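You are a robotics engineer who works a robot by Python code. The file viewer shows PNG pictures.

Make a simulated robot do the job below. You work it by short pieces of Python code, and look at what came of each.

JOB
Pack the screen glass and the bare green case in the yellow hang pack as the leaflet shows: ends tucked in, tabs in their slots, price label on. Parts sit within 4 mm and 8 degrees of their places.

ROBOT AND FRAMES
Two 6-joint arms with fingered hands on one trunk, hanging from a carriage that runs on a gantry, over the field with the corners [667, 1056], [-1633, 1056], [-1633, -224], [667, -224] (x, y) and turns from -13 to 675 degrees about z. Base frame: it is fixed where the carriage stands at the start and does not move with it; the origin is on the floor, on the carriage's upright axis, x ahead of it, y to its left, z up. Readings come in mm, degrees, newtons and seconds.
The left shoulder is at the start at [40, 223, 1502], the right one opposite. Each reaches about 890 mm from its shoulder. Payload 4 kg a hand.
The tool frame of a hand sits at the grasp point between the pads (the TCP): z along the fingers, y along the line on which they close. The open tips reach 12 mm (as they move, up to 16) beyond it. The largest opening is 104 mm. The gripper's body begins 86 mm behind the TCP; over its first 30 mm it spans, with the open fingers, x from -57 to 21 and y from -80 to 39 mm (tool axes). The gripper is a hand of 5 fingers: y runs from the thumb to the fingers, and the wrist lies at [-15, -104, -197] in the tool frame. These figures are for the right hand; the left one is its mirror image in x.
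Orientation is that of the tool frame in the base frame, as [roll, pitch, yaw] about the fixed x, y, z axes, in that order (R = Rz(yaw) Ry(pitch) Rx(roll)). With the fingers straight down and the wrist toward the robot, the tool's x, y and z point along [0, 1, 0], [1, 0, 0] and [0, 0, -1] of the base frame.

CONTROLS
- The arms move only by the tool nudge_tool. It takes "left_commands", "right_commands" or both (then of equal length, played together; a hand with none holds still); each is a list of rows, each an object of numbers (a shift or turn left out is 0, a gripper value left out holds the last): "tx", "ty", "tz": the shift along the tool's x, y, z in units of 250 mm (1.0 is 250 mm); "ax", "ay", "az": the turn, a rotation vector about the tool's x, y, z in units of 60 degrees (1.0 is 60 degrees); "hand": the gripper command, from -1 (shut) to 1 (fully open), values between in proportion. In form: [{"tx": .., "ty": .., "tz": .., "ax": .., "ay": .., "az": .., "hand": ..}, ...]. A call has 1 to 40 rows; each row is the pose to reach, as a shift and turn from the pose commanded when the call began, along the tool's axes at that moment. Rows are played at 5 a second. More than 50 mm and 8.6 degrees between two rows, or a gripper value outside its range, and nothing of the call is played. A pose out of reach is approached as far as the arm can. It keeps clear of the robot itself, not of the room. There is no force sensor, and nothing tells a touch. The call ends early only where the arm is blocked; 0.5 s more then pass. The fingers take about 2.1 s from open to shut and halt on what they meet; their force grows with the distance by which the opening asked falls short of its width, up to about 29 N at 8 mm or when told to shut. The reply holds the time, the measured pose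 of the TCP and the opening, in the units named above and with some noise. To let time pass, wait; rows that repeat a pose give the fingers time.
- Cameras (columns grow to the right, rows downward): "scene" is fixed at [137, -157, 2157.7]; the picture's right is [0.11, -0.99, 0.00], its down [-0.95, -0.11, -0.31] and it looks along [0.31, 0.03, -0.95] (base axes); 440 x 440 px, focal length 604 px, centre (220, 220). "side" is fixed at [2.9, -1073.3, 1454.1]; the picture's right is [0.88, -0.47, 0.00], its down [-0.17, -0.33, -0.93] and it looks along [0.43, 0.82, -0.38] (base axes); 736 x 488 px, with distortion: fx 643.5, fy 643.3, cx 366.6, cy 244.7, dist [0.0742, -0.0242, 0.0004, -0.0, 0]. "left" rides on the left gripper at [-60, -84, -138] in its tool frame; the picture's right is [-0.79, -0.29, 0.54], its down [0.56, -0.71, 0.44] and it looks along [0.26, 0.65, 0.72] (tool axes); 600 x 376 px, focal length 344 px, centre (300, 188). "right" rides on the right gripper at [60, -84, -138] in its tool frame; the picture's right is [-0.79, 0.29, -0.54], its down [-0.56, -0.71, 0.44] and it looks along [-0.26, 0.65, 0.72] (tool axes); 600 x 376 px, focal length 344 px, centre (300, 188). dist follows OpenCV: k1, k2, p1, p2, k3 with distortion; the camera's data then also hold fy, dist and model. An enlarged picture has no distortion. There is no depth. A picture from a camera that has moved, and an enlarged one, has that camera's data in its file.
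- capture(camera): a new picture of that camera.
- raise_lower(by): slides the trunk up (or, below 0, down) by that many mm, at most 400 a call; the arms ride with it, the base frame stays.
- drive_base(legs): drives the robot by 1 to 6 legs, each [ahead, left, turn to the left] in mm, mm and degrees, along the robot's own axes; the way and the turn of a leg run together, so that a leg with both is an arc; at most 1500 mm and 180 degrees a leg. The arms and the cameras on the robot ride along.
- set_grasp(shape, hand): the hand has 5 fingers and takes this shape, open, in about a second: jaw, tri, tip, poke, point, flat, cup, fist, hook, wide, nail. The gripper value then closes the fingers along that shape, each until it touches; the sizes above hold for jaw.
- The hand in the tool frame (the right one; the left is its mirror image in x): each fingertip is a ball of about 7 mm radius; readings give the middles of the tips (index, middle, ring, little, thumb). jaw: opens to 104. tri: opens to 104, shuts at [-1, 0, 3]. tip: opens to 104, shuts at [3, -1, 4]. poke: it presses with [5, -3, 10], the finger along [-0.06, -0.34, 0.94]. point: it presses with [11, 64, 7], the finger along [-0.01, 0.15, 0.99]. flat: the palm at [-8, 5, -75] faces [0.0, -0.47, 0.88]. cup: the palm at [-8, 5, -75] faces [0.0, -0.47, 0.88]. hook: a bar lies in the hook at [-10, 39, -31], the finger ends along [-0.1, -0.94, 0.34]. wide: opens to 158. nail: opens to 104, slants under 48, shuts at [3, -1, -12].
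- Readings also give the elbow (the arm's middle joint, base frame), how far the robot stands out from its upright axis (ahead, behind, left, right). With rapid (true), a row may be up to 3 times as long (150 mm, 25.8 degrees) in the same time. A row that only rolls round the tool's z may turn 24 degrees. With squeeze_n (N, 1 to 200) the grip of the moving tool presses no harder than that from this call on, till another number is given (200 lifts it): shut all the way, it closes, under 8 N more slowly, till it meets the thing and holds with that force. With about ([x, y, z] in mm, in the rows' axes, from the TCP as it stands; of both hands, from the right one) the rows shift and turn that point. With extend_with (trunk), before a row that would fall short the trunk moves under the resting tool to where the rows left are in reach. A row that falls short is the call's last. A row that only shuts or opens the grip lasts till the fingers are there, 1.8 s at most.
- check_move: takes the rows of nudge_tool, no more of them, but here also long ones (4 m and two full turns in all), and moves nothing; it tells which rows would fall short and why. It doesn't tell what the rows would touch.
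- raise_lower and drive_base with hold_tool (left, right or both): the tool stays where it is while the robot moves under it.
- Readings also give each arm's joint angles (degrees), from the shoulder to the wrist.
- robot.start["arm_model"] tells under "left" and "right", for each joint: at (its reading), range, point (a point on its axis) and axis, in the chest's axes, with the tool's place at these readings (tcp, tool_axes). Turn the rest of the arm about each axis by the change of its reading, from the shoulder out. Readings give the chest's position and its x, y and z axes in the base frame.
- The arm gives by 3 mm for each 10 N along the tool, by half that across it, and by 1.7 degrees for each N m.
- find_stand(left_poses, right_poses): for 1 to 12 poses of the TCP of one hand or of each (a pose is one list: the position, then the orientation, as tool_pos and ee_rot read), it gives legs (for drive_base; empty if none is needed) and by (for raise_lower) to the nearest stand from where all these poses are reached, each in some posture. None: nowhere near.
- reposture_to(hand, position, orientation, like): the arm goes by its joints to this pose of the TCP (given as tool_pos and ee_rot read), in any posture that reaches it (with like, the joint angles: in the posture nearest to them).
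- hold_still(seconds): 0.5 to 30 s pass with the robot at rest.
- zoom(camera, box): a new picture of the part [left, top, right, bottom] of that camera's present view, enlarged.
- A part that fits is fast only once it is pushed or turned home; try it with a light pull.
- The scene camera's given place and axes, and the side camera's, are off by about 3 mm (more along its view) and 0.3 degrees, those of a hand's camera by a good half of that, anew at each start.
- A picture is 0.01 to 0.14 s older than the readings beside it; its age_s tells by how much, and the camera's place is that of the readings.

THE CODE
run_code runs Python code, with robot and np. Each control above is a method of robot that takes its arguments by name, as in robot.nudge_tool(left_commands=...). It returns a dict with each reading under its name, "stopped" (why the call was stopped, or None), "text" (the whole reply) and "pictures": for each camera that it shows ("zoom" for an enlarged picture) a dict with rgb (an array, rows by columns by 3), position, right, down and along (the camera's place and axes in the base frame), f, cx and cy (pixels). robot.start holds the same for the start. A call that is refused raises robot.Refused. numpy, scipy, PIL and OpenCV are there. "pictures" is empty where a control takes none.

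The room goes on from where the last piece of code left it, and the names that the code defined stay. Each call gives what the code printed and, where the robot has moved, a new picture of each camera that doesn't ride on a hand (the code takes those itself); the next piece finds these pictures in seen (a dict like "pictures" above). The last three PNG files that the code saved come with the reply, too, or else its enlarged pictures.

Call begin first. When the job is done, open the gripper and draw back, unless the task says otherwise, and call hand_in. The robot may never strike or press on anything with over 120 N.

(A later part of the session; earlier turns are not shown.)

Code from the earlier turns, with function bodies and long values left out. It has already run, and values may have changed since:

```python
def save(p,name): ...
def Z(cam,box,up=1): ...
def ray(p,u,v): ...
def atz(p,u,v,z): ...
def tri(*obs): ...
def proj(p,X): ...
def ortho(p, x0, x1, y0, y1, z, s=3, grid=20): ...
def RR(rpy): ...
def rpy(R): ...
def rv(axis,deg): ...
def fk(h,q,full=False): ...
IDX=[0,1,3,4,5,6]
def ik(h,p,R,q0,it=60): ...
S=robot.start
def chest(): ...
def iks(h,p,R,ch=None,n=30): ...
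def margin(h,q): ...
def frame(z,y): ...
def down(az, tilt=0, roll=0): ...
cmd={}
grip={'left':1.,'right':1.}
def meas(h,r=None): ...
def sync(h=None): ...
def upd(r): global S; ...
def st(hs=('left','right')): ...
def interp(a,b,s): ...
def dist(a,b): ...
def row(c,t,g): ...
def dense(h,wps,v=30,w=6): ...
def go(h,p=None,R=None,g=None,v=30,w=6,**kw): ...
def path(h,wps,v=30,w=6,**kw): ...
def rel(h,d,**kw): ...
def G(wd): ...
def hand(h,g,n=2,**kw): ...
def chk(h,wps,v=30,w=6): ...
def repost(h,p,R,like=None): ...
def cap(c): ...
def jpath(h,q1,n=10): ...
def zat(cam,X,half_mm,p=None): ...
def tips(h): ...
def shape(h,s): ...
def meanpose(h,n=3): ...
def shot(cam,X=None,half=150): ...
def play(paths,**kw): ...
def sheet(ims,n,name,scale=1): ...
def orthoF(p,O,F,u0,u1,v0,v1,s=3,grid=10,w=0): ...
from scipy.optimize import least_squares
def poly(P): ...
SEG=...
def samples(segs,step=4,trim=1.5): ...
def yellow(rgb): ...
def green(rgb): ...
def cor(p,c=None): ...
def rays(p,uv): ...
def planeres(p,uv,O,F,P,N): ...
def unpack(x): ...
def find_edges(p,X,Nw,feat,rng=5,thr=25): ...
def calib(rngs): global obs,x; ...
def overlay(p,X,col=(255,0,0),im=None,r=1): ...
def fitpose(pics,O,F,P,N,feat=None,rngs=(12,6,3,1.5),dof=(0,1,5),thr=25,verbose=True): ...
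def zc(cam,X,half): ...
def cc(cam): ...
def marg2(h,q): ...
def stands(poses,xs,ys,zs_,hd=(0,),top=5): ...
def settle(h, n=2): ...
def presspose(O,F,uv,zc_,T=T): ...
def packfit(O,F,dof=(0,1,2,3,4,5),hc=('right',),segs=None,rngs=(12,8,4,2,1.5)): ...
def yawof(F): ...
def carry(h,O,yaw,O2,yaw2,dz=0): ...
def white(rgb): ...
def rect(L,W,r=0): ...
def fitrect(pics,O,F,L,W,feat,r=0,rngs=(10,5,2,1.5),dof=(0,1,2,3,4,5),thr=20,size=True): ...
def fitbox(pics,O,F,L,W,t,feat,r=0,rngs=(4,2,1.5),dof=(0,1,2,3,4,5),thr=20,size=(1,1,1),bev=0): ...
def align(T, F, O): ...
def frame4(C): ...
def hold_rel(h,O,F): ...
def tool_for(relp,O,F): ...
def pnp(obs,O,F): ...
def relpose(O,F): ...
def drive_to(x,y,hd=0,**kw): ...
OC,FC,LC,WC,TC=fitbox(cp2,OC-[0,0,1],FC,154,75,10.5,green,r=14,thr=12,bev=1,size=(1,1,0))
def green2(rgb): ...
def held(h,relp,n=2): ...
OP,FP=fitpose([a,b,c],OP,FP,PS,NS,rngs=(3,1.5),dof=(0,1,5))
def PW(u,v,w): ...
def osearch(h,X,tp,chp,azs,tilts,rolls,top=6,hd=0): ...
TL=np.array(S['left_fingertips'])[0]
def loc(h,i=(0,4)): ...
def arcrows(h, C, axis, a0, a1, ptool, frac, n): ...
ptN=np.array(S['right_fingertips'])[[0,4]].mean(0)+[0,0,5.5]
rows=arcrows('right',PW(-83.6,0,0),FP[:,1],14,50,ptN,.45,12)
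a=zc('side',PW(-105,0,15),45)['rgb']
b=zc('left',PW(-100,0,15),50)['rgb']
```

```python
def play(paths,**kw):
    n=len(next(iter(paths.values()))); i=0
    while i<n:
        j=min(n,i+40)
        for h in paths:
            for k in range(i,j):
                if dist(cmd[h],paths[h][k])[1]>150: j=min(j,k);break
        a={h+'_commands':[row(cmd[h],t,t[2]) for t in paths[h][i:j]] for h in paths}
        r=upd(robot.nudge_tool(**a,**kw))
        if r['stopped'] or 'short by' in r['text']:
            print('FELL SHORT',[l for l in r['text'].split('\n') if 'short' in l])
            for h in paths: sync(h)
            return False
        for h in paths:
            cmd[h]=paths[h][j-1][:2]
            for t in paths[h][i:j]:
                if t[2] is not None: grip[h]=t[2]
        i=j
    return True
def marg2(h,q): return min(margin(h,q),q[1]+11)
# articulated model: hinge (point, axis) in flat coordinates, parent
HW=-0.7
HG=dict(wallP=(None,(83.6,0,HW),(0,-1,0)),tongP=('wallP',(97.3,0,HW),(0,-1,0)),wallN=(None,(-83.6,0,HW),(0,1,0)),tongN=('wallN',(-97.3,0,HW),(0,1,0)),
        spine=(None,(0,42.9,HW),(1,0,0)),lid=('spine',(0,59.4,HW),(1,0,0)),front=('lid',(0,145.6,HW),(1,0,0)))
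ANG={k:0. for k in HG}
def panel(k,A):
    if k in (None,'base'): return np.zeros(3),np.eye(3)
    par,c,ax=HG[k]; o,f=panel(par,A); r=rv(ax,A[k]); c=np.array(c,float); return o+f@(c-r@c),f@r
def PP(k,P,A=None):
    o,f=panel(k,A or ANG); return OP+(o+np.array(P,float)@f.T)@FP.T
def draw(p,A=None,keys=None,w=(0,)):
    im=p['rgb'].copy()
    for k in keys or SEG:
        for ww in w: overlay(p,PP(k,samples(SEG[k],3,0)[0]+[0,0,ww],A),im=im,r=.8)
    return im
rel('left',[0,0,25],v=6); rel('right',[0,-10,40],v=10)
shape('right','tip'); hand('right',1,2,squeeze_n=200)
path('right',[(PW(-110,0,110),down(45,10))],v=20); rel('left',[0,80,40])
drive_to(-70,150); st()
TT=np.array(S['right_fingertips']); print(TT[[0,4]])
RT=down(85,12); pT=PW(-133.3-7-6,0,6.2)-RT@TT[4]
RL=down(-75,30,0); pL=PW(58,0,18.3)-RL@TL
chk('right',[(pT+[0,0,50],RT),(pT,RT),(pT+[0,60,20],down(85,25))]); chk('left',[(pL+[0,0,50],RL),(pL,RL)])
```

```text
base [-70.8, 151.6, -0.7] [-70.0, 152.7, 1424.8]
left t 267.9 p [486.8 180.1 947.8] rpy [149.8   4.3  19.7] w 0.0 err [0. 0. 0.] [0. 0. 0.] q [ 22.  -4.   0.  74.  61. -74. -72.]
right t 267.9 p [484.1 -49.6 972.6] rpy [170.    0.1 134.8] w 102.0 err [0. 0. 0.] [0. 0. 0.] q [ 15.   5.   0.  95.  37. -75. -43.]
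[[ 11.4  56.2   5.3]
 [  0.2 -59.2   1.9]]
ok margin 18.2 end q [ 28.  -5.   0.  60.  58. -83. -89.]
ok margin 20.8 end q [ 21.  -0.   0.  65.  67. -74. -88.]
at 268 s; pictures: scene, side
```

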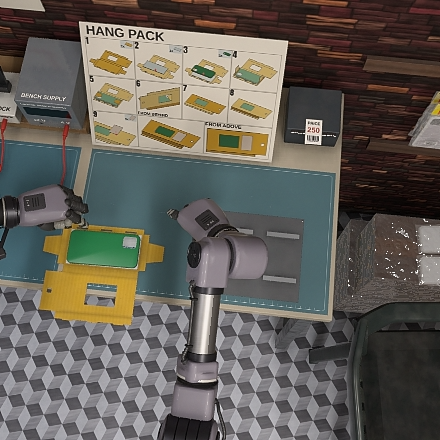

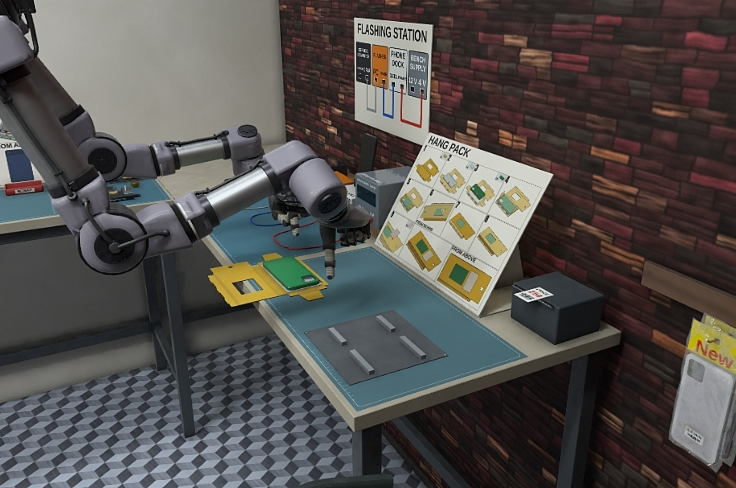

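```python
def segs_of(keys): return samples(sum([SEG[s] for s in keys],[]))
def fitang(pics,keys,free,A=None,rngs=(5,2.5,1.5),thr=25):
    A=dict(A or ANG)
    def pose(k,A): o,f=panel(k,A); return OP+FP@o,FP@f
    for rng in rngs:
        ob=[]
        for k in keys:
            P,N=samples(SEG[k],2); o,f=pose(k,A)
            for p in pics:
                Q=P.copy()
                if (p['position']-o)@f[:,2]<0: Q[:,2]=-1.4
                ok,uv=find_edges(p,o+Q@f.T,N@f.T,yellow,rng,thr); ob.append((k,p,Q[ok],N[ok],uv[ok]))
        def fn(y):
            B=dict(A); B.update(zip(free,y)); return np.concatenate([planeres(p,uv,*pose(k,B),P,N) for k,p,P,N,uv in ob if len(P)])
        s=least_squares(fn,[A[k] for k in free],loss='cauchy',f_scale=max(.3,rng/3)); A.update(zip(free,s.x))
    print({k:round(float(A[k]),1) for k in free},'n',len(s.fun),'med',np.median(abs(s.fun)).round(2)); return A
a=zc('side',OP,75); c=zc('scene',PW(0,40,0),140)
OP,FP=fitpose([a,c],OP,FP,*segs_of(['base','spine','lid','front']),rngs=(3,1.5),dof=(0,1,5))
ANG=fitang([a,c,zc('side',PW(-115,0,0),30)],['wallN','tongN'],['wallN','tongN']); print((PP('tongN',[-133.25,0,0])-OP)@FP)
pT=PW(-133.3-7-6,0,6.2)-RT@TT[4]; pL=PW(58,0,18.3)-RL@TL
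path('left',[(pL+[0,0,40],RL),(pL+[0,0,8],RL)],v=15); settle('left',3); go('left',pL+[0,0,-2],RL,v=2.5)
path('right',[(pT+[0,0,50],RT),(pT+[0,0,10],RT)],v=20); settle('right',3); go('right',pT,RT,v=3); upd(robot.hold_still(seconds=.5))
print(loc('left',[0]),loc('right')); st()
sheet([zc('side',PW(-125,0,5),30)['rgb'],zc('left',PW(-100,0,15),50)['rgb']],2,'a.png')
```

```text
fit [455.79 147.37 863.4 ] [ 0.    0.   91.26] n 332 / 462 med 0.19 0.07
{'wallN': 0.1, 'tongN': 0.2} n 232 med 0.37
[-133.25    0.      0.24]
[[59.63  1.45 16.91]] [[ -33.49    0.1    25.38]
 [-147.66    1.72    4.93]]
left t 278.3 p [458.1 206.6 883. ] rpy [150.    0.1  15.2] w 0.0 err [-0.47 -0.99  0.59] [-0.03  0.1   0.2 ] q [ 21.  -0.   0.  65.  67. -74. -88.]
right t 278.3 p [462.7  57.  882.4] rpy [168.1   0.1 174.8] w 102.0 err [-1.51 -1.38 -1.37] [-0.11 -0.09 -0.2 ] q [ 28.  -4.   0.  60.  46. -84. -87.]
at 278 s; pictures: scene, side, a.png
```

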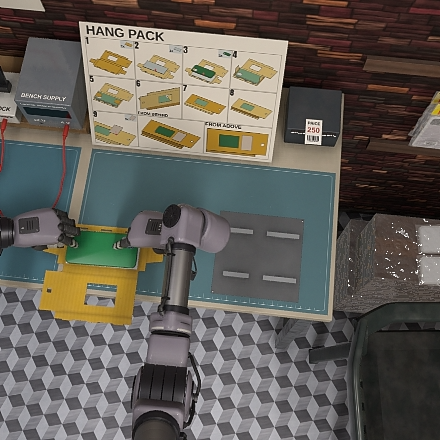

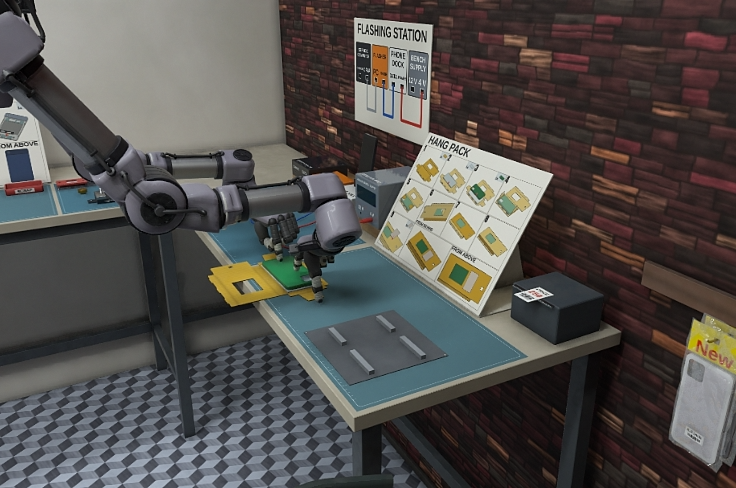

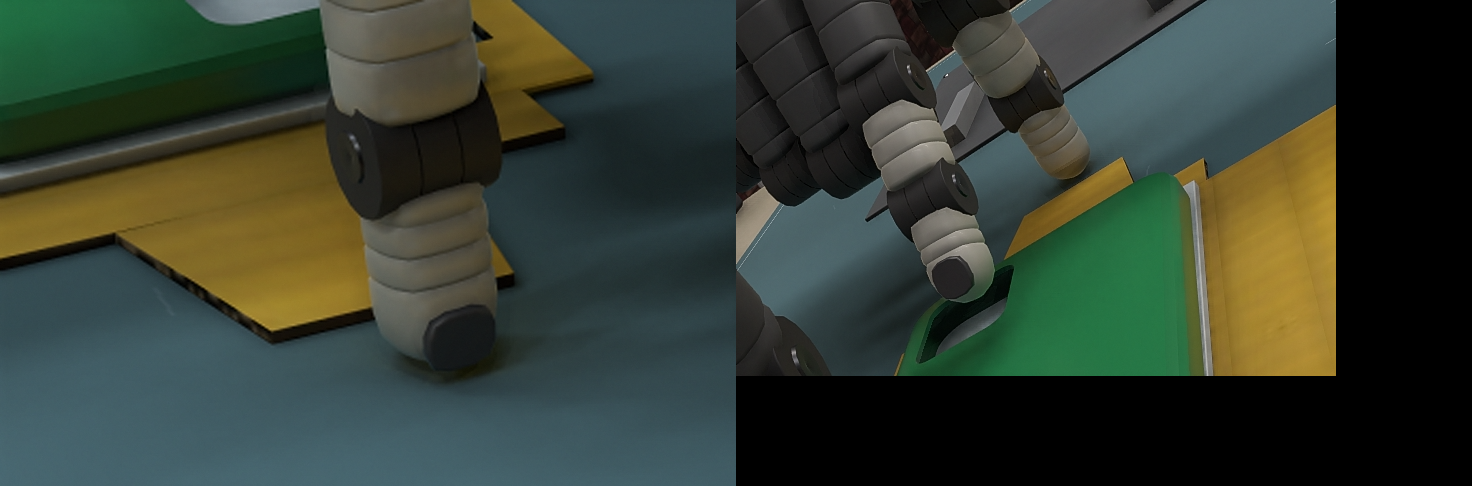

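```python
def tipto(h,idx,uvw,R=None,tp=None):
    R=cmd[h][1] if R is None else R; tp=np.array(S[h+'_fingertips'])[idx] if tp is None else tp
    return (PW(*uvw)-R@tp,R)
settle('right',2); t4=TT[4]
path('right',[tipto('right',4,(-139,0,5),tp=t4),tipto('right',4,(-136.3,0,5),tp=t4)],v=1.5); print(loc('right',[4]),S['right_fingertips'][4])
path('right',[tipto('right',4,(-136,0,10),tp=t4),tipto('right',4,(-135,0,15),tp=t4)],v=1.5); print(loc('right',[4]),S['right_fingertips'][4])
sheet([zc('side',PW(-125,0,5),30)['rgb'],zc('left',PW(-100,0,15),50)['rgb']],2,'a.png')
```

```text
[[-135.79   -0.04    6.53]] [0.2, -59.2, 1.9]
[[-132.69    0.09   13.83]] [0.2, -59.2, 1.9]
at 284 s; pictures: scene, side, a.png
```

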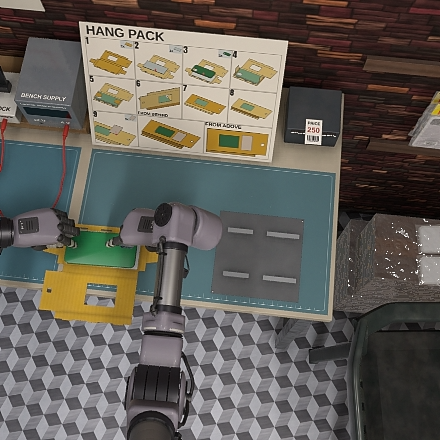

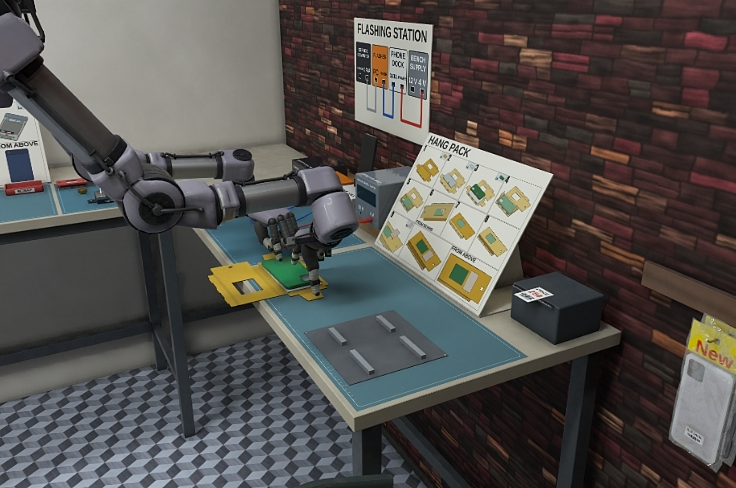

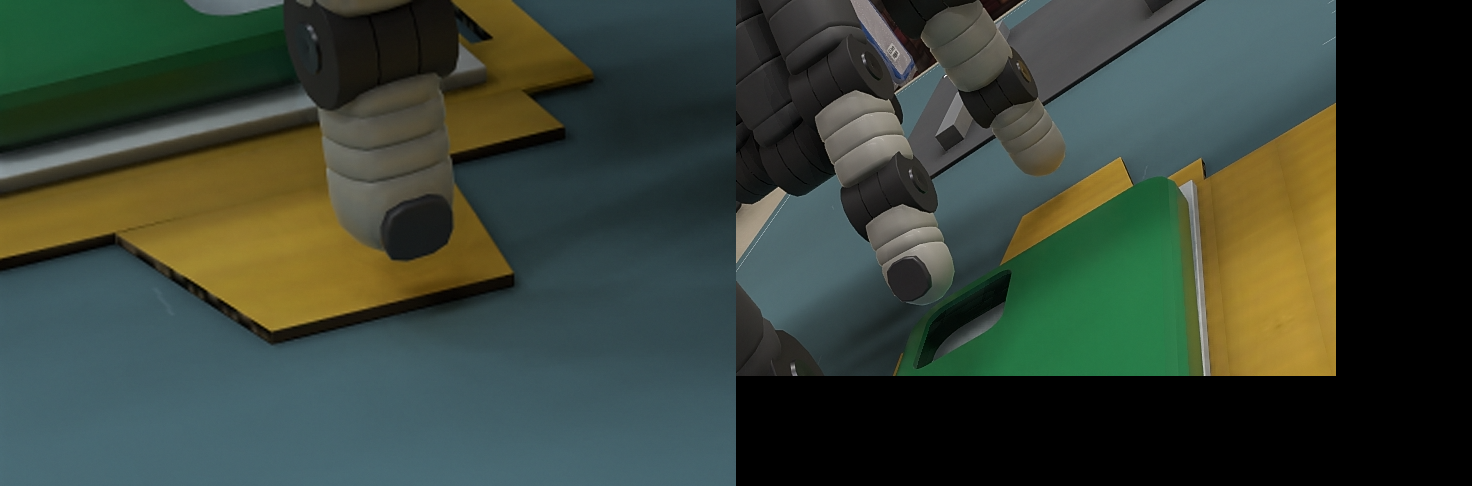

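```python
print(loc('left',[0])); st('left'); print(S['chest position'])
rel('left',[0,0,15],v=4); rel('left',[0,60,50]); rel('right',[0,-70,60])
def stack(extra=()):
    global OP,FP
    a=zc('side',OP,75); c=zc('scene',PW(0,40,0),140); c2=zc('scene',OP,100)
    OP,FP=fitpose([a,c,c2],OP,FP,*segs_of(['base']+list(extra)),rngs=(4,2,1.5),dof=(0,1,5))
    O1,F1,*_=fitbox([a,c2],OP+[0,0,11.5],FP,LC,WC,TC,green2,r=14,thr=10,bev=1,size=(0,0,0),rngs=(6,3,1.5),dof=(0,1,2,5)); print('case',relpose(O1,F1))
    return a,c2
a,c2=stack(['spine','lid','front'])
sheet([orthoF(c2,OP,FP,-110,110,-60,60,s=3,w=2.4),a['rgb']],2,'a.png')
```

```text
[[63.35  4.15 15.89]]
left t 283.8 p [456.8 208.3 882.6] rpy [150.    0.2  15.3] w 0.0 err [-1.77  0.71  0.19] [-0.05  0.19  0.3 ] q [ 21.   0.   0.  65.  67. -74. -88.]
[-70.8, 152.8, 1426.2]
fit [455.81 147.4  863.4 ] [ 0.    0.   91.22] n 459 / 693 med 0.19 0.09
box [453.92 150.77 874.82] [ 0.    0.   91.88] [153.86  74.34  10.5 ] n [107, 111] / 112 med 0.29
case (array([ 3.41,  1.81, 11.42]), np.float64(0.66))
at 287 s; pictures: scene, side, a.png
```

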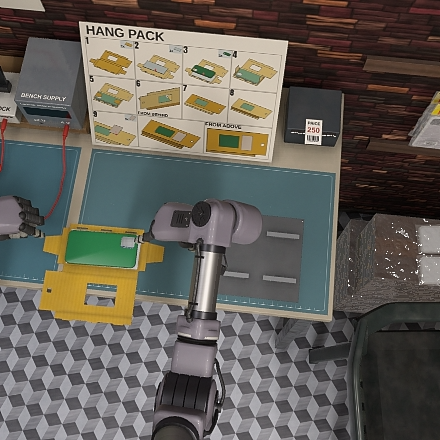

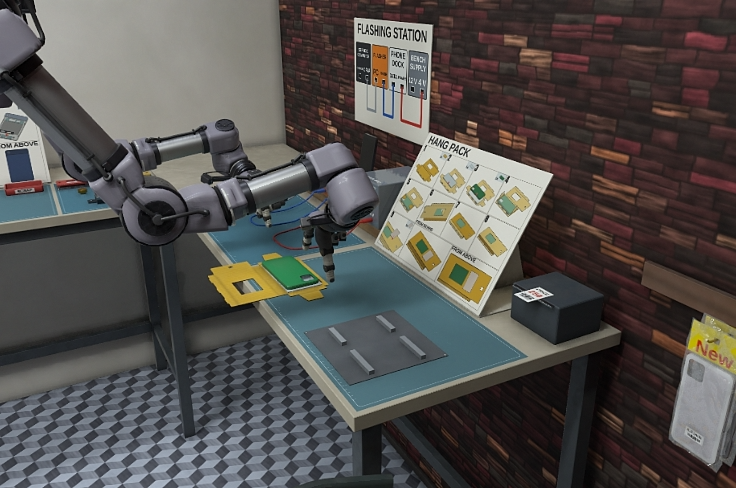

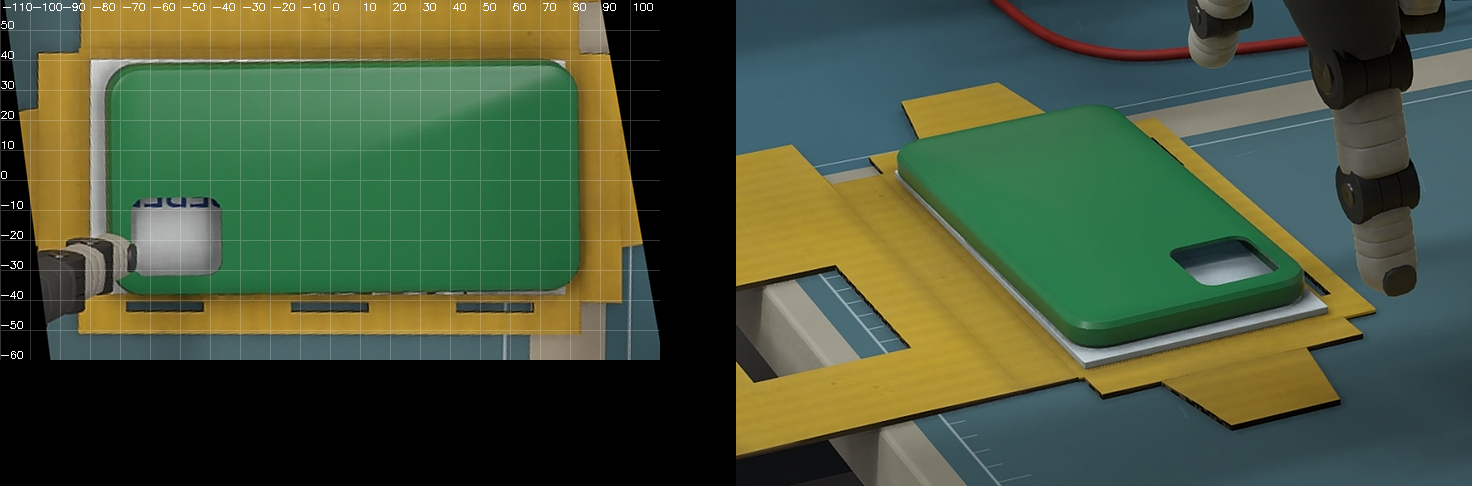

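```python
RL=down(-75,20,0); TL=np.array(S['left_fingertips'])[0]; print(TL)
rel('right',[0,-60,10])
path('left',[tipto('left',0,(3.4,1.8,60),RL),tipto('left',0,(3.4,1.8,25),RL)],v=15); settle('left',3); print(loc('left',[0]))
go('left',*tipto('left',0,(3.4,1.8,17.3),RL),v=2); upd(robot.hold_still(seconds=.5)); l0=loc('left',[0])[0]; print(l0)
rel('left',FP@[-3.6,-1.8,0],v=1); upd(robot.hold_still(seconds=.5)); print(loc('left',[0])-l0)
rel('left',[0,0,12],v=3); rel('left',[0,120,50])
a,c2=stack(['spine','lid','front'])
save(orthoF(c2,OP,FP,-110,110,-60,60,s=3,w=2.4),'a.png')
```

```text
[-4.9 -0.9  3.5]
FELL SHORT ["left hand out of reach, approached as far as the arm can: row 9 (row 9: the arm would meet the robot's body; short by 8.0 mm and 0.0 degrees)"]
[[ 2.98  4.46 53.77]]
[ 4.56 -2.53 18.21]
[[-2.73 -1.54 -0.4 ]]
fit [455.81 147.4  863.4 ] [ 0.    0.   91.22] n 463 / 693 med 0.2 0.09
box [453.9  150.65 874.86] [ 0.    0.   91.87] [153.86  74.34  10.5 ] n [107, 112] / 112 med 0.29
case (array([ 3.29,  1.84, 11.46]), np.float64(0.65))
at 301 s; pictures: scene, side, a.png
```

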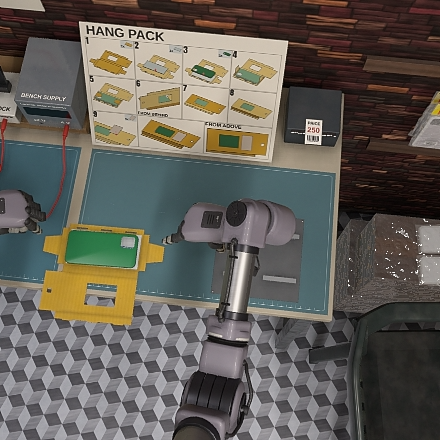

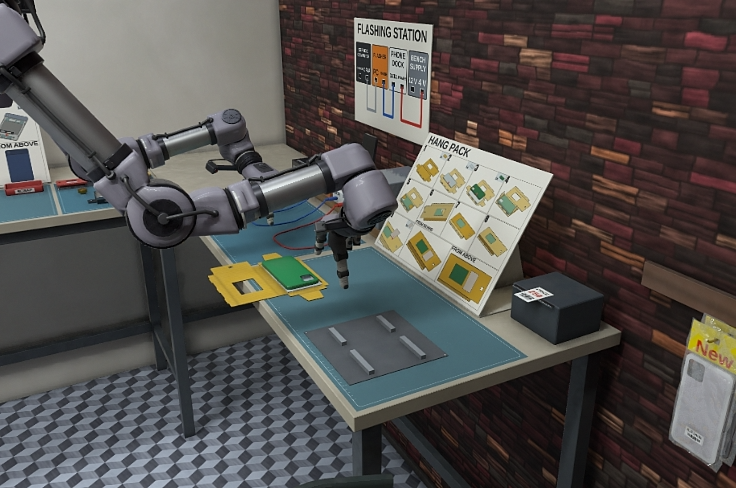

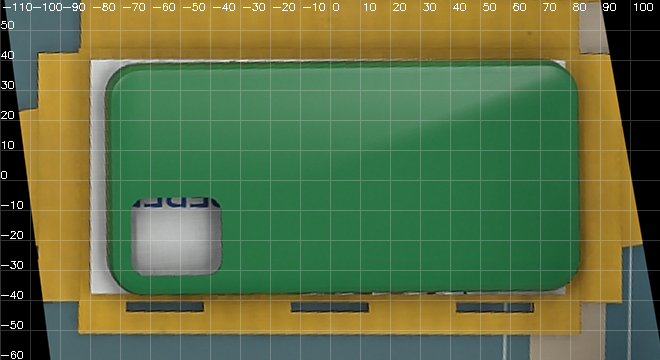

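```python
_play=play
def play(paths,soft=False,**kw):
    ok=_play(paths,**kw)
    if not ok and not soft: raise RuntimeError('move fell short')
    return ok
def chk(h,wps,v=30,w=6):
    c,C=chest(); q=np.array(S[h+'_joint angles']); mm=999
    for i,t in enumerate(dense(h,wps,v,w)):
        q2,ok=ik(h,C.T@(t[0]-c),C.T@t[1],q)
        if not ok: print('ik fails at',i,t[0],q2); return False
        q=q2; mm=min(mm,marg2(h,q))
    print(h,'margin',round(mm,1),'end q',q.round(0)); return mm>-1
XE=351
O2=np.array([XE+50,147,863.4]);F2=RR([0,0,57])
RT=down(57,30); t4=np.array([0,-45,3.])
ps=[('left',O2+F2@[40,0,10],down(-27)),('right',O2+F2@[-130,0,-6]-RT@t4,RT),('right',O2+F2@[-60,0,25]-RT@t4,RT)]
stands(ps,(-200,-140,-80),(0,40,80,120),(1350,1425,1500),(0,),6)
stands([('left',PW(40,0,10),down(7)),ps[0]],(-200,-140,-80),(-100,-50,0,40),(1425,),(0,),6);
```

```text
[(-0.1, -200, 80, 1500, 0), (-3.1, -140, 80, 1500, 0), (-4.4, -200, 80, 1425, 0), (-5.5, -80, 80, 1500, 0), (-5.6, -140, 120, 1500, 0), (-5.7, -200, 120, 1425, 0)]
[(11.6, -80, -100, 1425, 0), (11.5, -140, -100, 1425, 0), (11.4, -200, -100, 1425, 0), (6.5, -200, -50, 1425, 0), (5.7, -140, -50, 1425, 0), (4.7, -80, -50, 1425, 0)]
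at 301 s; pictures: none, as the robot has not moved
```

```python
QA=np.array([15,10,0,70,-135,75,110.]); QB=np.array([15,0,0,75,35,-75,-50.])
def reach(h,poses,c,hd,q0):
    C=rv([0,0,1],hd); q=q0.copy(); m=999
    for p,R in poses:
        q,ok=ik(h,C.T@(np.array(p)-c),C.T@R,q,50)
        if not ok: return -99,q
        m=min(m,marg2(h,q))
    return m,q
def stands2(PL,PR,xs,ys,zs_,hd=(0,),fams=('BB','BA','AB','AA'),top=3):
    res={f:[] for f in fams}; Q=dict(A=QA,B=QB)
    for cx in xs:
      for cy in ys:
        for cz in zs_:
          for hh in hd:
            c=np.array([cx,cy,cz]); L={f:reach('left',PL,c,hh,Q[f]) for f in set(k[0] for k in fams)}; Rr={f:reach('right',PR,c,hh,Q[f]) for f in set(k[1] for k in fams)}
            for f in fams: res[f].append((round(float(min(L[f[0]][0],Rr[f[1]][0])),1),cx,cy,cz,hh,L[f[0]][1][IDX].round().astype(int).tolist(),Rr[f[1]][1][IDX].round().astype(int).tolist()))
    for f in fams:
        res[f].sort(reverse=True)
        for o in res[f][:top]: print(f,o)
stands2([ps[0][1:]],[p[1:] for p in ps[1:]],(-200,-100,0),(0,50,100,150),(1400,1500,1580),top=2)
```

```text
BB (-2.1, -100, 100, 1580, 0, [24, -13, 31, 8, -22, -32], [20, -9, 39, 78, -44, -111])
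BB (-4.6, -200, 100, 1400, 0, [28, -16, 59, 0, -54, -24], [20, -14, 72, 47, -58, -70])
BA (-0.6, -200, 50, 1400, 0, [28, -10, 63, 7, -57, -27], [24, -12, 47, -115, 45, 86])
BA (-1.9, -100, 50, 1500, 0, [12, -11, 68, 8, -47, -32], [10, -13, 45, -103, 42, 65])
AB (3.0, 0, 150, 1580, 0, [3, -8, 53, -158, 24, 133], [-4, -6, 70, 72, -50, -101])
AB (2.3, -100, 100, 1580, 0, [26, -4, 16, -124, 14, 102], [20, -9, 39, 78, -44, -111])
AA (3.1, -100, 100, 1500, 0, [13, -3, 59, -159, 40, 140], [9, -8, 49, -101, 46, 67])
AA (3.0, 0, 150, 1580, 0, [3, -8, 53, -158, 24, 133], [-1, -4, 44, -85, 48, 47])
at 301 s; pictures: none, as the robot has not moved
```

```python
print(down(-27,0,20)[:,2],down(-27,0,-20)[:,2])
for roll,azr,tl in ((-22,57,30),(-22,75,35),(-22,70,45),(-30,80,40)):
    RT=down(azr,tl); print(roll,azr,tl)
    stands2([(O2+F2@[40,0,10],down(-27,0,roll))],[(O2+F2@[-130,0,-6]-RT@t4,RT),(O2+F2@[-60,0,25]-RT@t4,RT)],(-200,-100,0),(80,110,140,170),(1400,1500),fams=('BB',),top=2)
```

```text
[ 0.16  0.3  -0.94] [-0.16 -0.3  -0.94]
-22 57 30
BB (0.1, -200, 140, 1400, 0, [36, -11, 48, 26, -58, -24], [20, -10, 75, 51, -60, -70])
BB (-0.3, -100, 140, 1500, 0, [20, -11, 55, 28, -51, -31], [6, -9, 75, 59, -54, -84])
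-22 75 35
BB (3.1, -200, 110, 1400, 0, [36, -8, 50, 29, -60, -26], [29, -7, 58, 65, -72, -86])
BB (2.9, -100, 110, 1500, 0, [19, -8, 57, 31, -53, -33], [16, -7, 60, 69, -68, -98])
-22 70 45
BB (4.4, -100, 80, 1500, 0, [19, -5, 58, 35, -55, -34], [15, -7, 55, 83, -65, -108])
BB (3.6, -200, 80, 1400, 0, [35, -5, 51, 32, -61, -27], [27, -7, 57, 77, -65, -92])
-30 80 40
BB (6.1, -100, 110, 1500, 0, [23, -5, 50, 43, -55, -35], [21, -5, 50, 77, -74, -106])
BB (6.1, -200, 110, 1400, 0, [40, -5, 41, 40, -60, -29], [34, -5, 48, 74, -75, -94])
at 301 s; pictures: none, as the robot has not moved
```

```python
rel('left',[0,0,30]); rel('right',[-20,-20,30])
drive_to(-130,-10); upd(robot.raise_lower(by=20)); sync()
RL=down(-60,20,0)
w=[tipto('left',0,(3.4,1.8,60),RL),tipto('left',0,(3.4,1.8,24),RL)]
assert chk('left',w); path('left',w,v=15); settle('left',3); print(loc('left',[0]))
go('left',*tipto('left',0,(3.4,1.8,16.3),RL),v=2); upd(robot.hold_still(seconds=.5)); l0=loc('left',[0])[0]; print(l0)
def casepos():
    pics=[zc('side',OP,70),zc('scene',OP,100)]
    O1,F1,*_=fitbox(pics,OP+[0,0,11.5],FP,LC,WC,TC,green2,r=14,thr=10,bev=1,size=(0,0,0),rngs=(6,3,1.5),dof=(0,1,5)); print('case',relpose(O1,F1)); return relpose(O1,F1)
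cpz,_=casepos()
rel('left',-FP@[cpz[0],cpz[1],0],v=1); upd(robot.hold_still(seconds=.5)); print(loc('left',[0])-l0); casepos()
save(zc('side',OP,70),'a.png')
```

```text
base [-128.3, -10.3, -0.7] [-130.1, -9.7, 1425.3]
left margin 15.9 end q [ 26.   7.   0.  59.  62. -64. -79.]
[[ 2.59  2.32 22.61]]
[ 4.93  2.87 16.28]
box [453.7  150.36 874.9 ] [ 0.    0.   92.01] [153.86  74.34  10.5 ] n [103, 75] / 112 med 0.24
case (array([ 3.  ,  2.04, 11.5 ]), np.float64(0.79))
[[-3.31 -3.27  0.12]]
box [455.   148.72 874.9 ] [ 0.    0.   91.88] [153.86  74.34  10.5 ] n [99, 73] / 112 med 0.18
case (array([ 1.33,  0.78, 11.5 ]), np.float64(0.66))
at 313 s; pictures: scene, side, a.png
```

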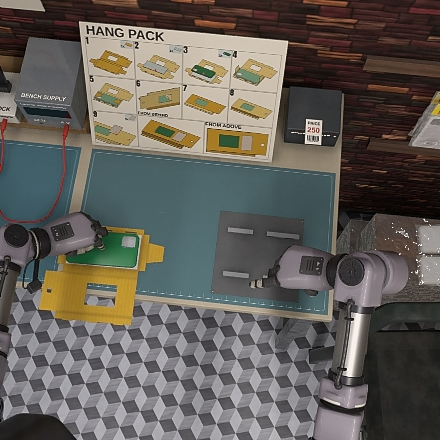

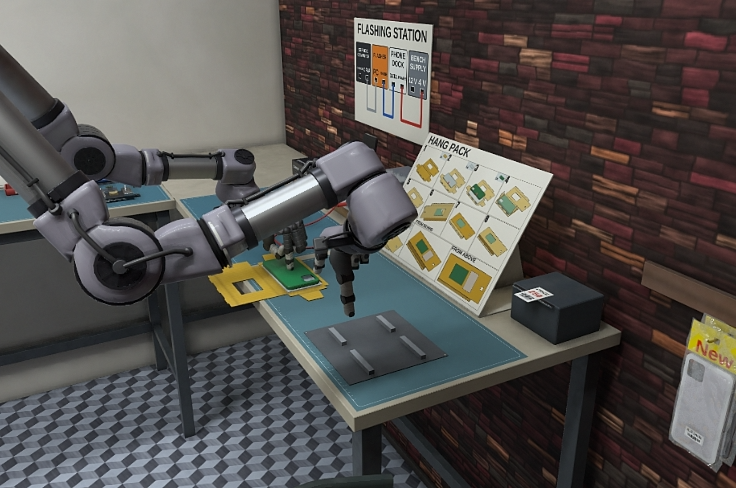

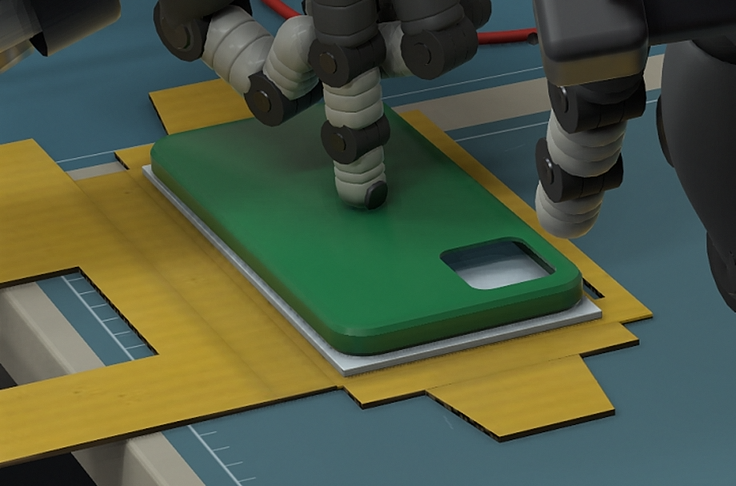

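```python
rel('left',-FP@[1.3,.5,0],v=1); rel('left',[0,0,14],v=3); rel('left',[0,30,50]); casepos()
shape('left','tip'); hand('left',G(97),3,squeeze_n=200); TLs=np.array(S['left_fingertips'])[[0,4]]; print(TLs)
def two(T,A,B,roll=0):
    # pose with tip T[0] toward A, T[1] toward B (centred on A), rolled about the line between them
    d=T[0]-T[1]; L=np.linalg.norm(d); M=frame(np.array([0,0,1.])-d/L*(d[2]/L),d)
    e=np.array(A,float)-B; e/=np.linalg.norm(e); z=np.array([0,0,-1.]); W=frame(z-e*(z@e),e)@rv([0,1,0],roll)
    R=W@M.T; return np.array(A,float)-R@T[0],R
ROLL=-18
t=two(TLs,PW(52,-47,14),PW(52,63,14),ROLL)
assert chk('left',[(t[0]+[0,0,40],t[1]),t]); path('left',[(t[0]+[0,0,40],t[1]),(t[0]+[0,0,8],t[1])],v=15); settle('left',3); print(loc('left'))
go('left',t[0]-[0,0,4],t[1],v=4); upd(robot.hold_still(seconds=.5)); print(loc('left'))
sheet([zc('side',PW(30,0,10),60)['rgb'],cc('left')['rgb']],2,'a.png')
```

```text
box [455.38 147.58 874.9 ] [ 0.    0.   91.76] [153.86  74.34  10.5 ] n [108, 105] / 112 med 0.2
case (array([ 0.19,  0.43, 11.5 ]), np.float64(0.54))
[[-10.7  54.2   3.9]
 [ -0.9 -56.5   2.6]]
left margin 11.0 end q [ 15.   0.   0.  73.  13. -50.   8.]
[[ 52.71 -46.54  23.17]
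 [ 52.48  64.6   23.43]]
[[ 52.02 -46.22   8.27]
 [ 51.79  64.92   8.53]]
at 324 s; pictures: scene, side, a.png
```

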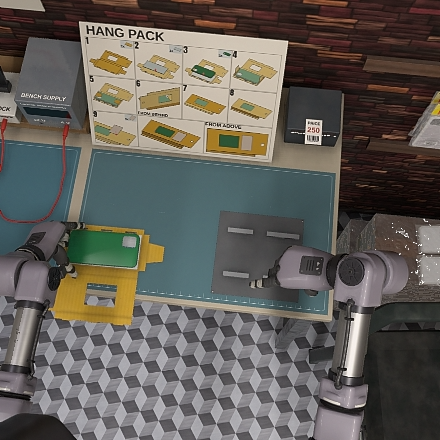

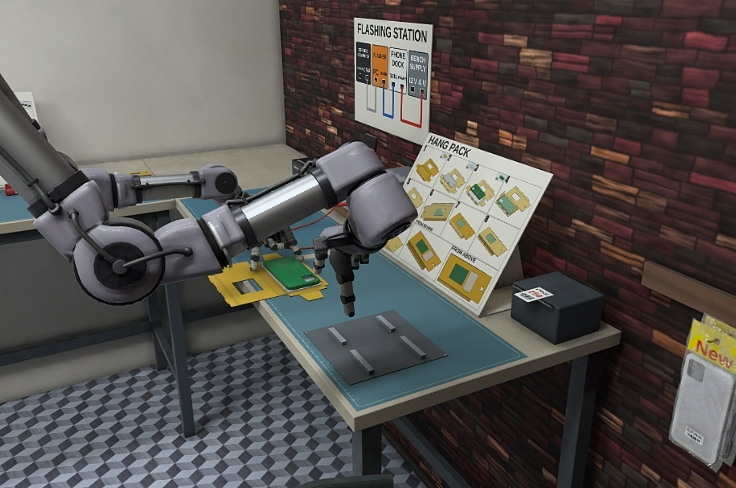

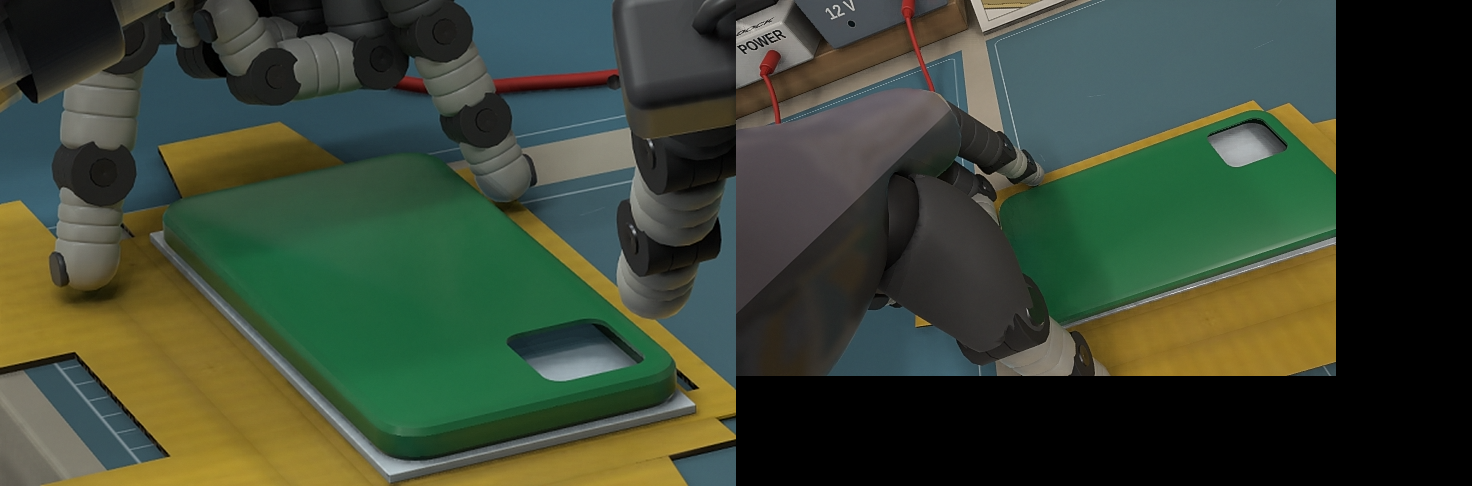

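```python
rel('left',FP@[0,-1.5,-2],v=2); rel('left',[0,0,-4.3],v=1.5); upd(robot.hold_still(seconds=.5)); print(loc('left')); st('left')
def track(O,yaw,keys=('base','spine','lid','front'),hc=(),rngs=(12,6,3,1.5)):
    global OP,FP
    O=np.array([O[0],O[1],863.4]); F=RR([0,0,yaw])
    pics=[zc('side',O+F@[0,30,0],100),zc('scene',O+F@[0,40,0],150)]+[cc(h) for h in hc]
    P,N=segs_of(keys); OP,FP=fitpose(pics,O,F,P,N,rngs=rngs,dof=(0,1,5)); return pics
Om=np.array([430,145,863.4]); t=carry('left',OP,yawof(FP),Om,75)
assert chk('left',[t]); go('left',*t,v=3,w=1); print(S['left_fingertips'])
pics=track(Om,77); print(loc('left')); casepos()
save(draw(pics[0]),'a.png')
```

```text
[[ 52.55 -50.06   3.96]
 [ 52.76  62.01   4.91]]
left t 326.2 p [449.1 206.6 868.9] rpy [-178.8   17.8   96.7] w 94.1 err [1.02 0.75 0.52] [0.16 0.24 0.09] q [ 16.   0.   0.  70.  13. -48.   8.]
left margin 12.3 end q [ 18.   4.   0.  69.  29. -55. -13.]
[[-11.0, 54.7, 4.0], [10.6, -3.8, -46.9], [26.3, -7.9, -55.8], [42.6, -9.7, -61.4], [-1.0, -54.3, 2.9]]
fit [446.18 143.25 863.4 ] [ 0.    0.   86.94] n 98 / 462 med 0.51 -0.19
[[ 41.88 -44.08   4.98]
 [ 63.72  63.19   5.23]]
box [447.38 147.3  874.9 ] [ 0.    0.   92.82] [153.86  74.34  10.5 ] n [103, 105] / 112 med 0.2
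case (array([ 4.11, -0.98, 11.5 ]), np.float64(5.88))
at 330 s; pictures: scene, side, a.png
```

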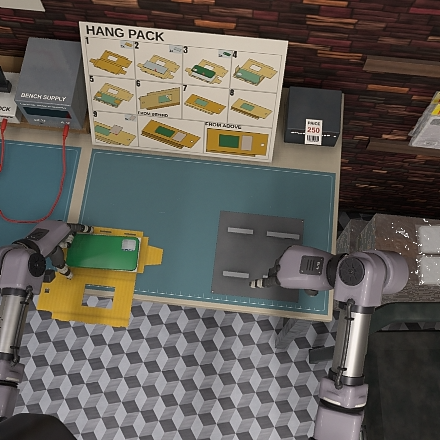

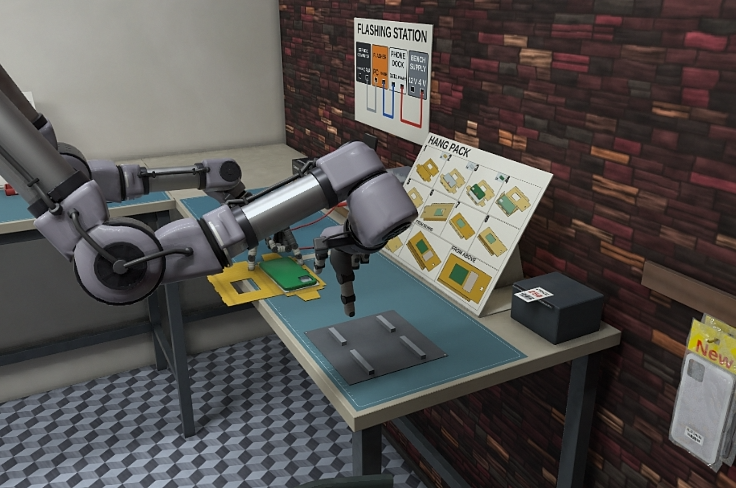

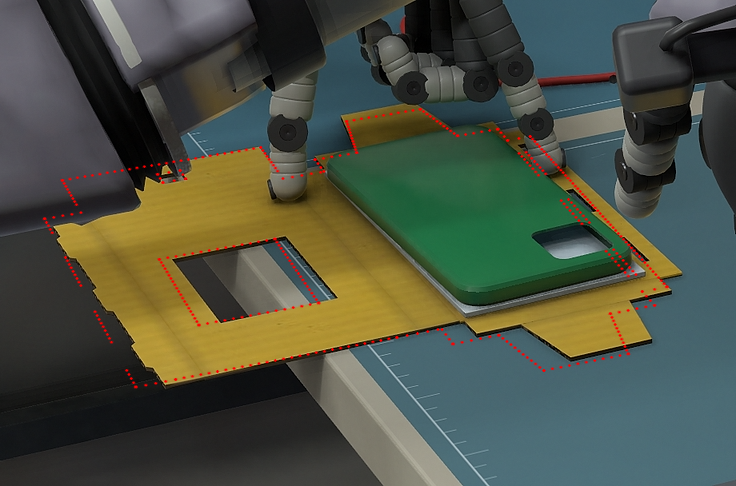

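```python
rel('left',[0,0,25],v=5); rel('left',[0,90,50]); rel('right',[0,-60,40])
pics=track([448,147],92); casepos()
c2=zc('scene',OP,100)
sheet([orthoF(c2,OP,FP,-110,110,-60,60,s=3,w=2.4),draw(pics[0])],2,'a.png')
```

```text
fit [452.45 149.82 863.4 ] [ 0.    0.   90.01] n 395 / 462 med 0.24 0.1
box [447.03 147.68 874.9 ] [ 0.    0.   92.93] [153.86  74.34  10.5 ] n [105, 112] / 112 med 0.22
case (array([-2.14,  5.41, 11.5 ]), np.float64(2.92))
at 334 s; pictures: scene, side, a.png
```

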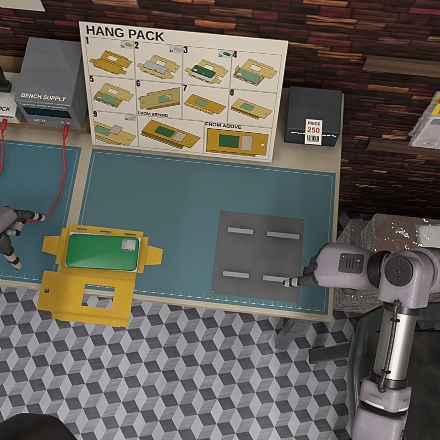

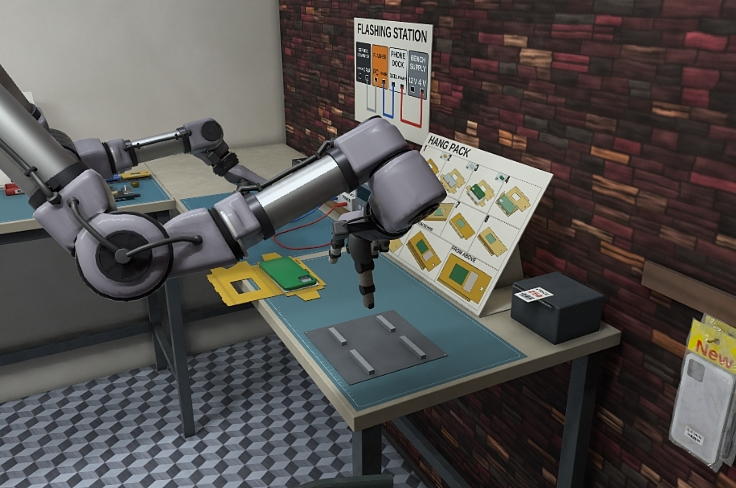

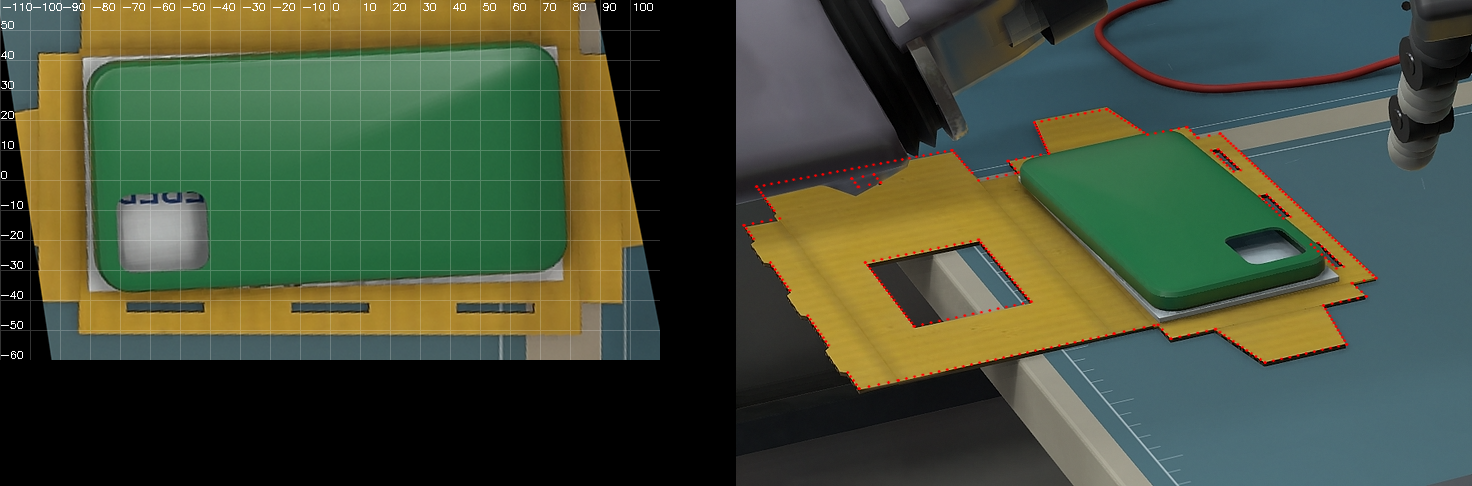

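```python
GL=[np.array([-2.3,3.5]),1.5]; CS=[np.array([-2.1,5.4]),2.9]
def contents(hc=()):
    global GL,CS
    pics=[zc('side',OP,70),zc('scene',OP,100)]+[cc(h) for h in hc]
    import io,contextlib
    with contextlib.redirect_stdout(io.StringIO()):
        O1,F1,*_=fitbox(pics,PW(*CS[0],11.5),FP@rv([0,0,1],CS[1]),LC,WC,TC,green2,r=14,thr=10,bev=1,size=(0,0,0),rngs=(6,3,1.5),dof=(0,1,5))
        O2,F2,*_=fitbox(pics,PW(*GL[0],2.4),FP@rv([0,0,1],GL[1]),158,77.4,2.4,white,thr=30,size=(0,0,0),rngs=(5,2.5,1.5),dof=(0,1,5))
    a,b=relpose(O1,F1); CS=[a[:2],b]; a,b=relpose(O2,F2); GL=[a[:2],b]; print('case',CS[0],CS[1],'glass',GL[0],GL[1]); return pics
contents()
shape('left','poke'); TL=np.array(S['left_fingertips'])[0]; RL=down(-70,20,0)
def servo(h,idx,uvw,R=None,v=2,n=1,tol=.6):
    R=cmd[h][1] if R is None else R
    go(h,*tipto(h,idx,uvw,R),v=v)
    for k in range(n):
        p,Rm=meanpose(h,2); e=PW(*uvw)-(p+Rm@np.array(S[h+'_fingertips'])[idx])
        if np.linalg.norm(e)<tol: break
        rel(h,e*.8,v=v)
    return loc(h,[idx])[0]
w=[tipto('left',0,(50,60,50),RL),tipto('left',0,(50,60,18),RL)]
assert chk('left',w); path('left',w,v=15); settle('left',2)
print(servo('left',0,(50,57,7.6),v=3)); print(servo('left',0,(50,45,7.6),v=1.5)); contents()
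path('left',[tipto('left',0,(50,56,10)),tipto('left',0,(-50,56,10))],v=10); settle('left',2)
print(servo('left',0,(-50,54,7.6),v=3)); print(servo('left',0,(-50,45,7.6),v=1.5)); pics=contents()
save(pics[0],'a.png')
```

```text
case [-2.16  5.42] 2.91 glass [-2.19  3.53] 1.24
left margin 25.7 end q [ 20.  15.   0.  64.  71. -75. -86.]
[50.9  58.95  7.61]
[50.7  45.95  5.61]
case [-2.54  1.03] 0.46 glass [-2.06  1.94] 0.52
[-50.71  54.07   6.91]
[-50.8   44.07   6.61]
case [-1.91 -0.24] 1.12 glass [-2.04  2.06] 0.57
at 357 s; pictures: scene, side, a.png
```

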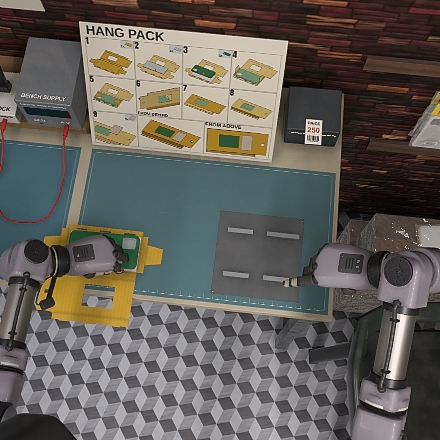

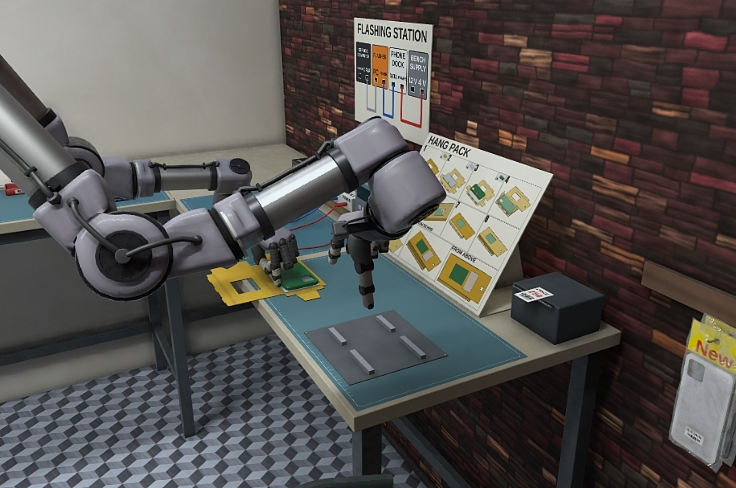

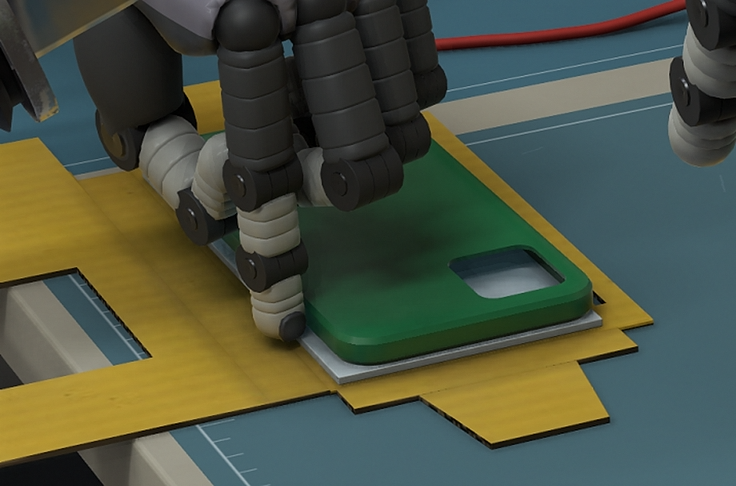

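```python
w=[tipto('left',0,(-50,54,9)),tipto('left',0,(-55,52,28)),tipto('left',0,(-97,0,28)),tipto('left',0,(-97,0,14))]
assert chk('left',w); path('left',w,v=10); settle('left',2)
print(servo('left',0,(-94,0,7.2),v=3)); print(servo('left',0,(-85,0,7.2),v=1.5,n=0)); contents()
path('left',[tipto('left',0,(-94,0,9)),tipto('left',0,(-94,0,40)),tipto('left',0,(100,0,70))],v=15)
pics=track(OP,yawof(FP),rngs=(3,1.5)); pics=contents()
save(orthoF(pics[1],OP,FP,-110,110,-60,60,s=3,w=2.4),'a.png')
```

```text
left margin 8.3 end q [ 33.  -2.   0.  46.  56. -65. -87.]
[-96.02  -0.32   7.21]
[-85.01  -0.12   8.01]
case [-0.87 -0.19] 0.91 glass [-1.99  1.8 ] 0.37
fit [452.43 149.77 863.4 ] [ 0.  0. 90.] n 367 / 462 med 0.26 0.12
case [ 0.59 -0.12] 0.86 glass [-1.9   1.59] 0.41
at 369 s; pictures: scene, side, a.png
```

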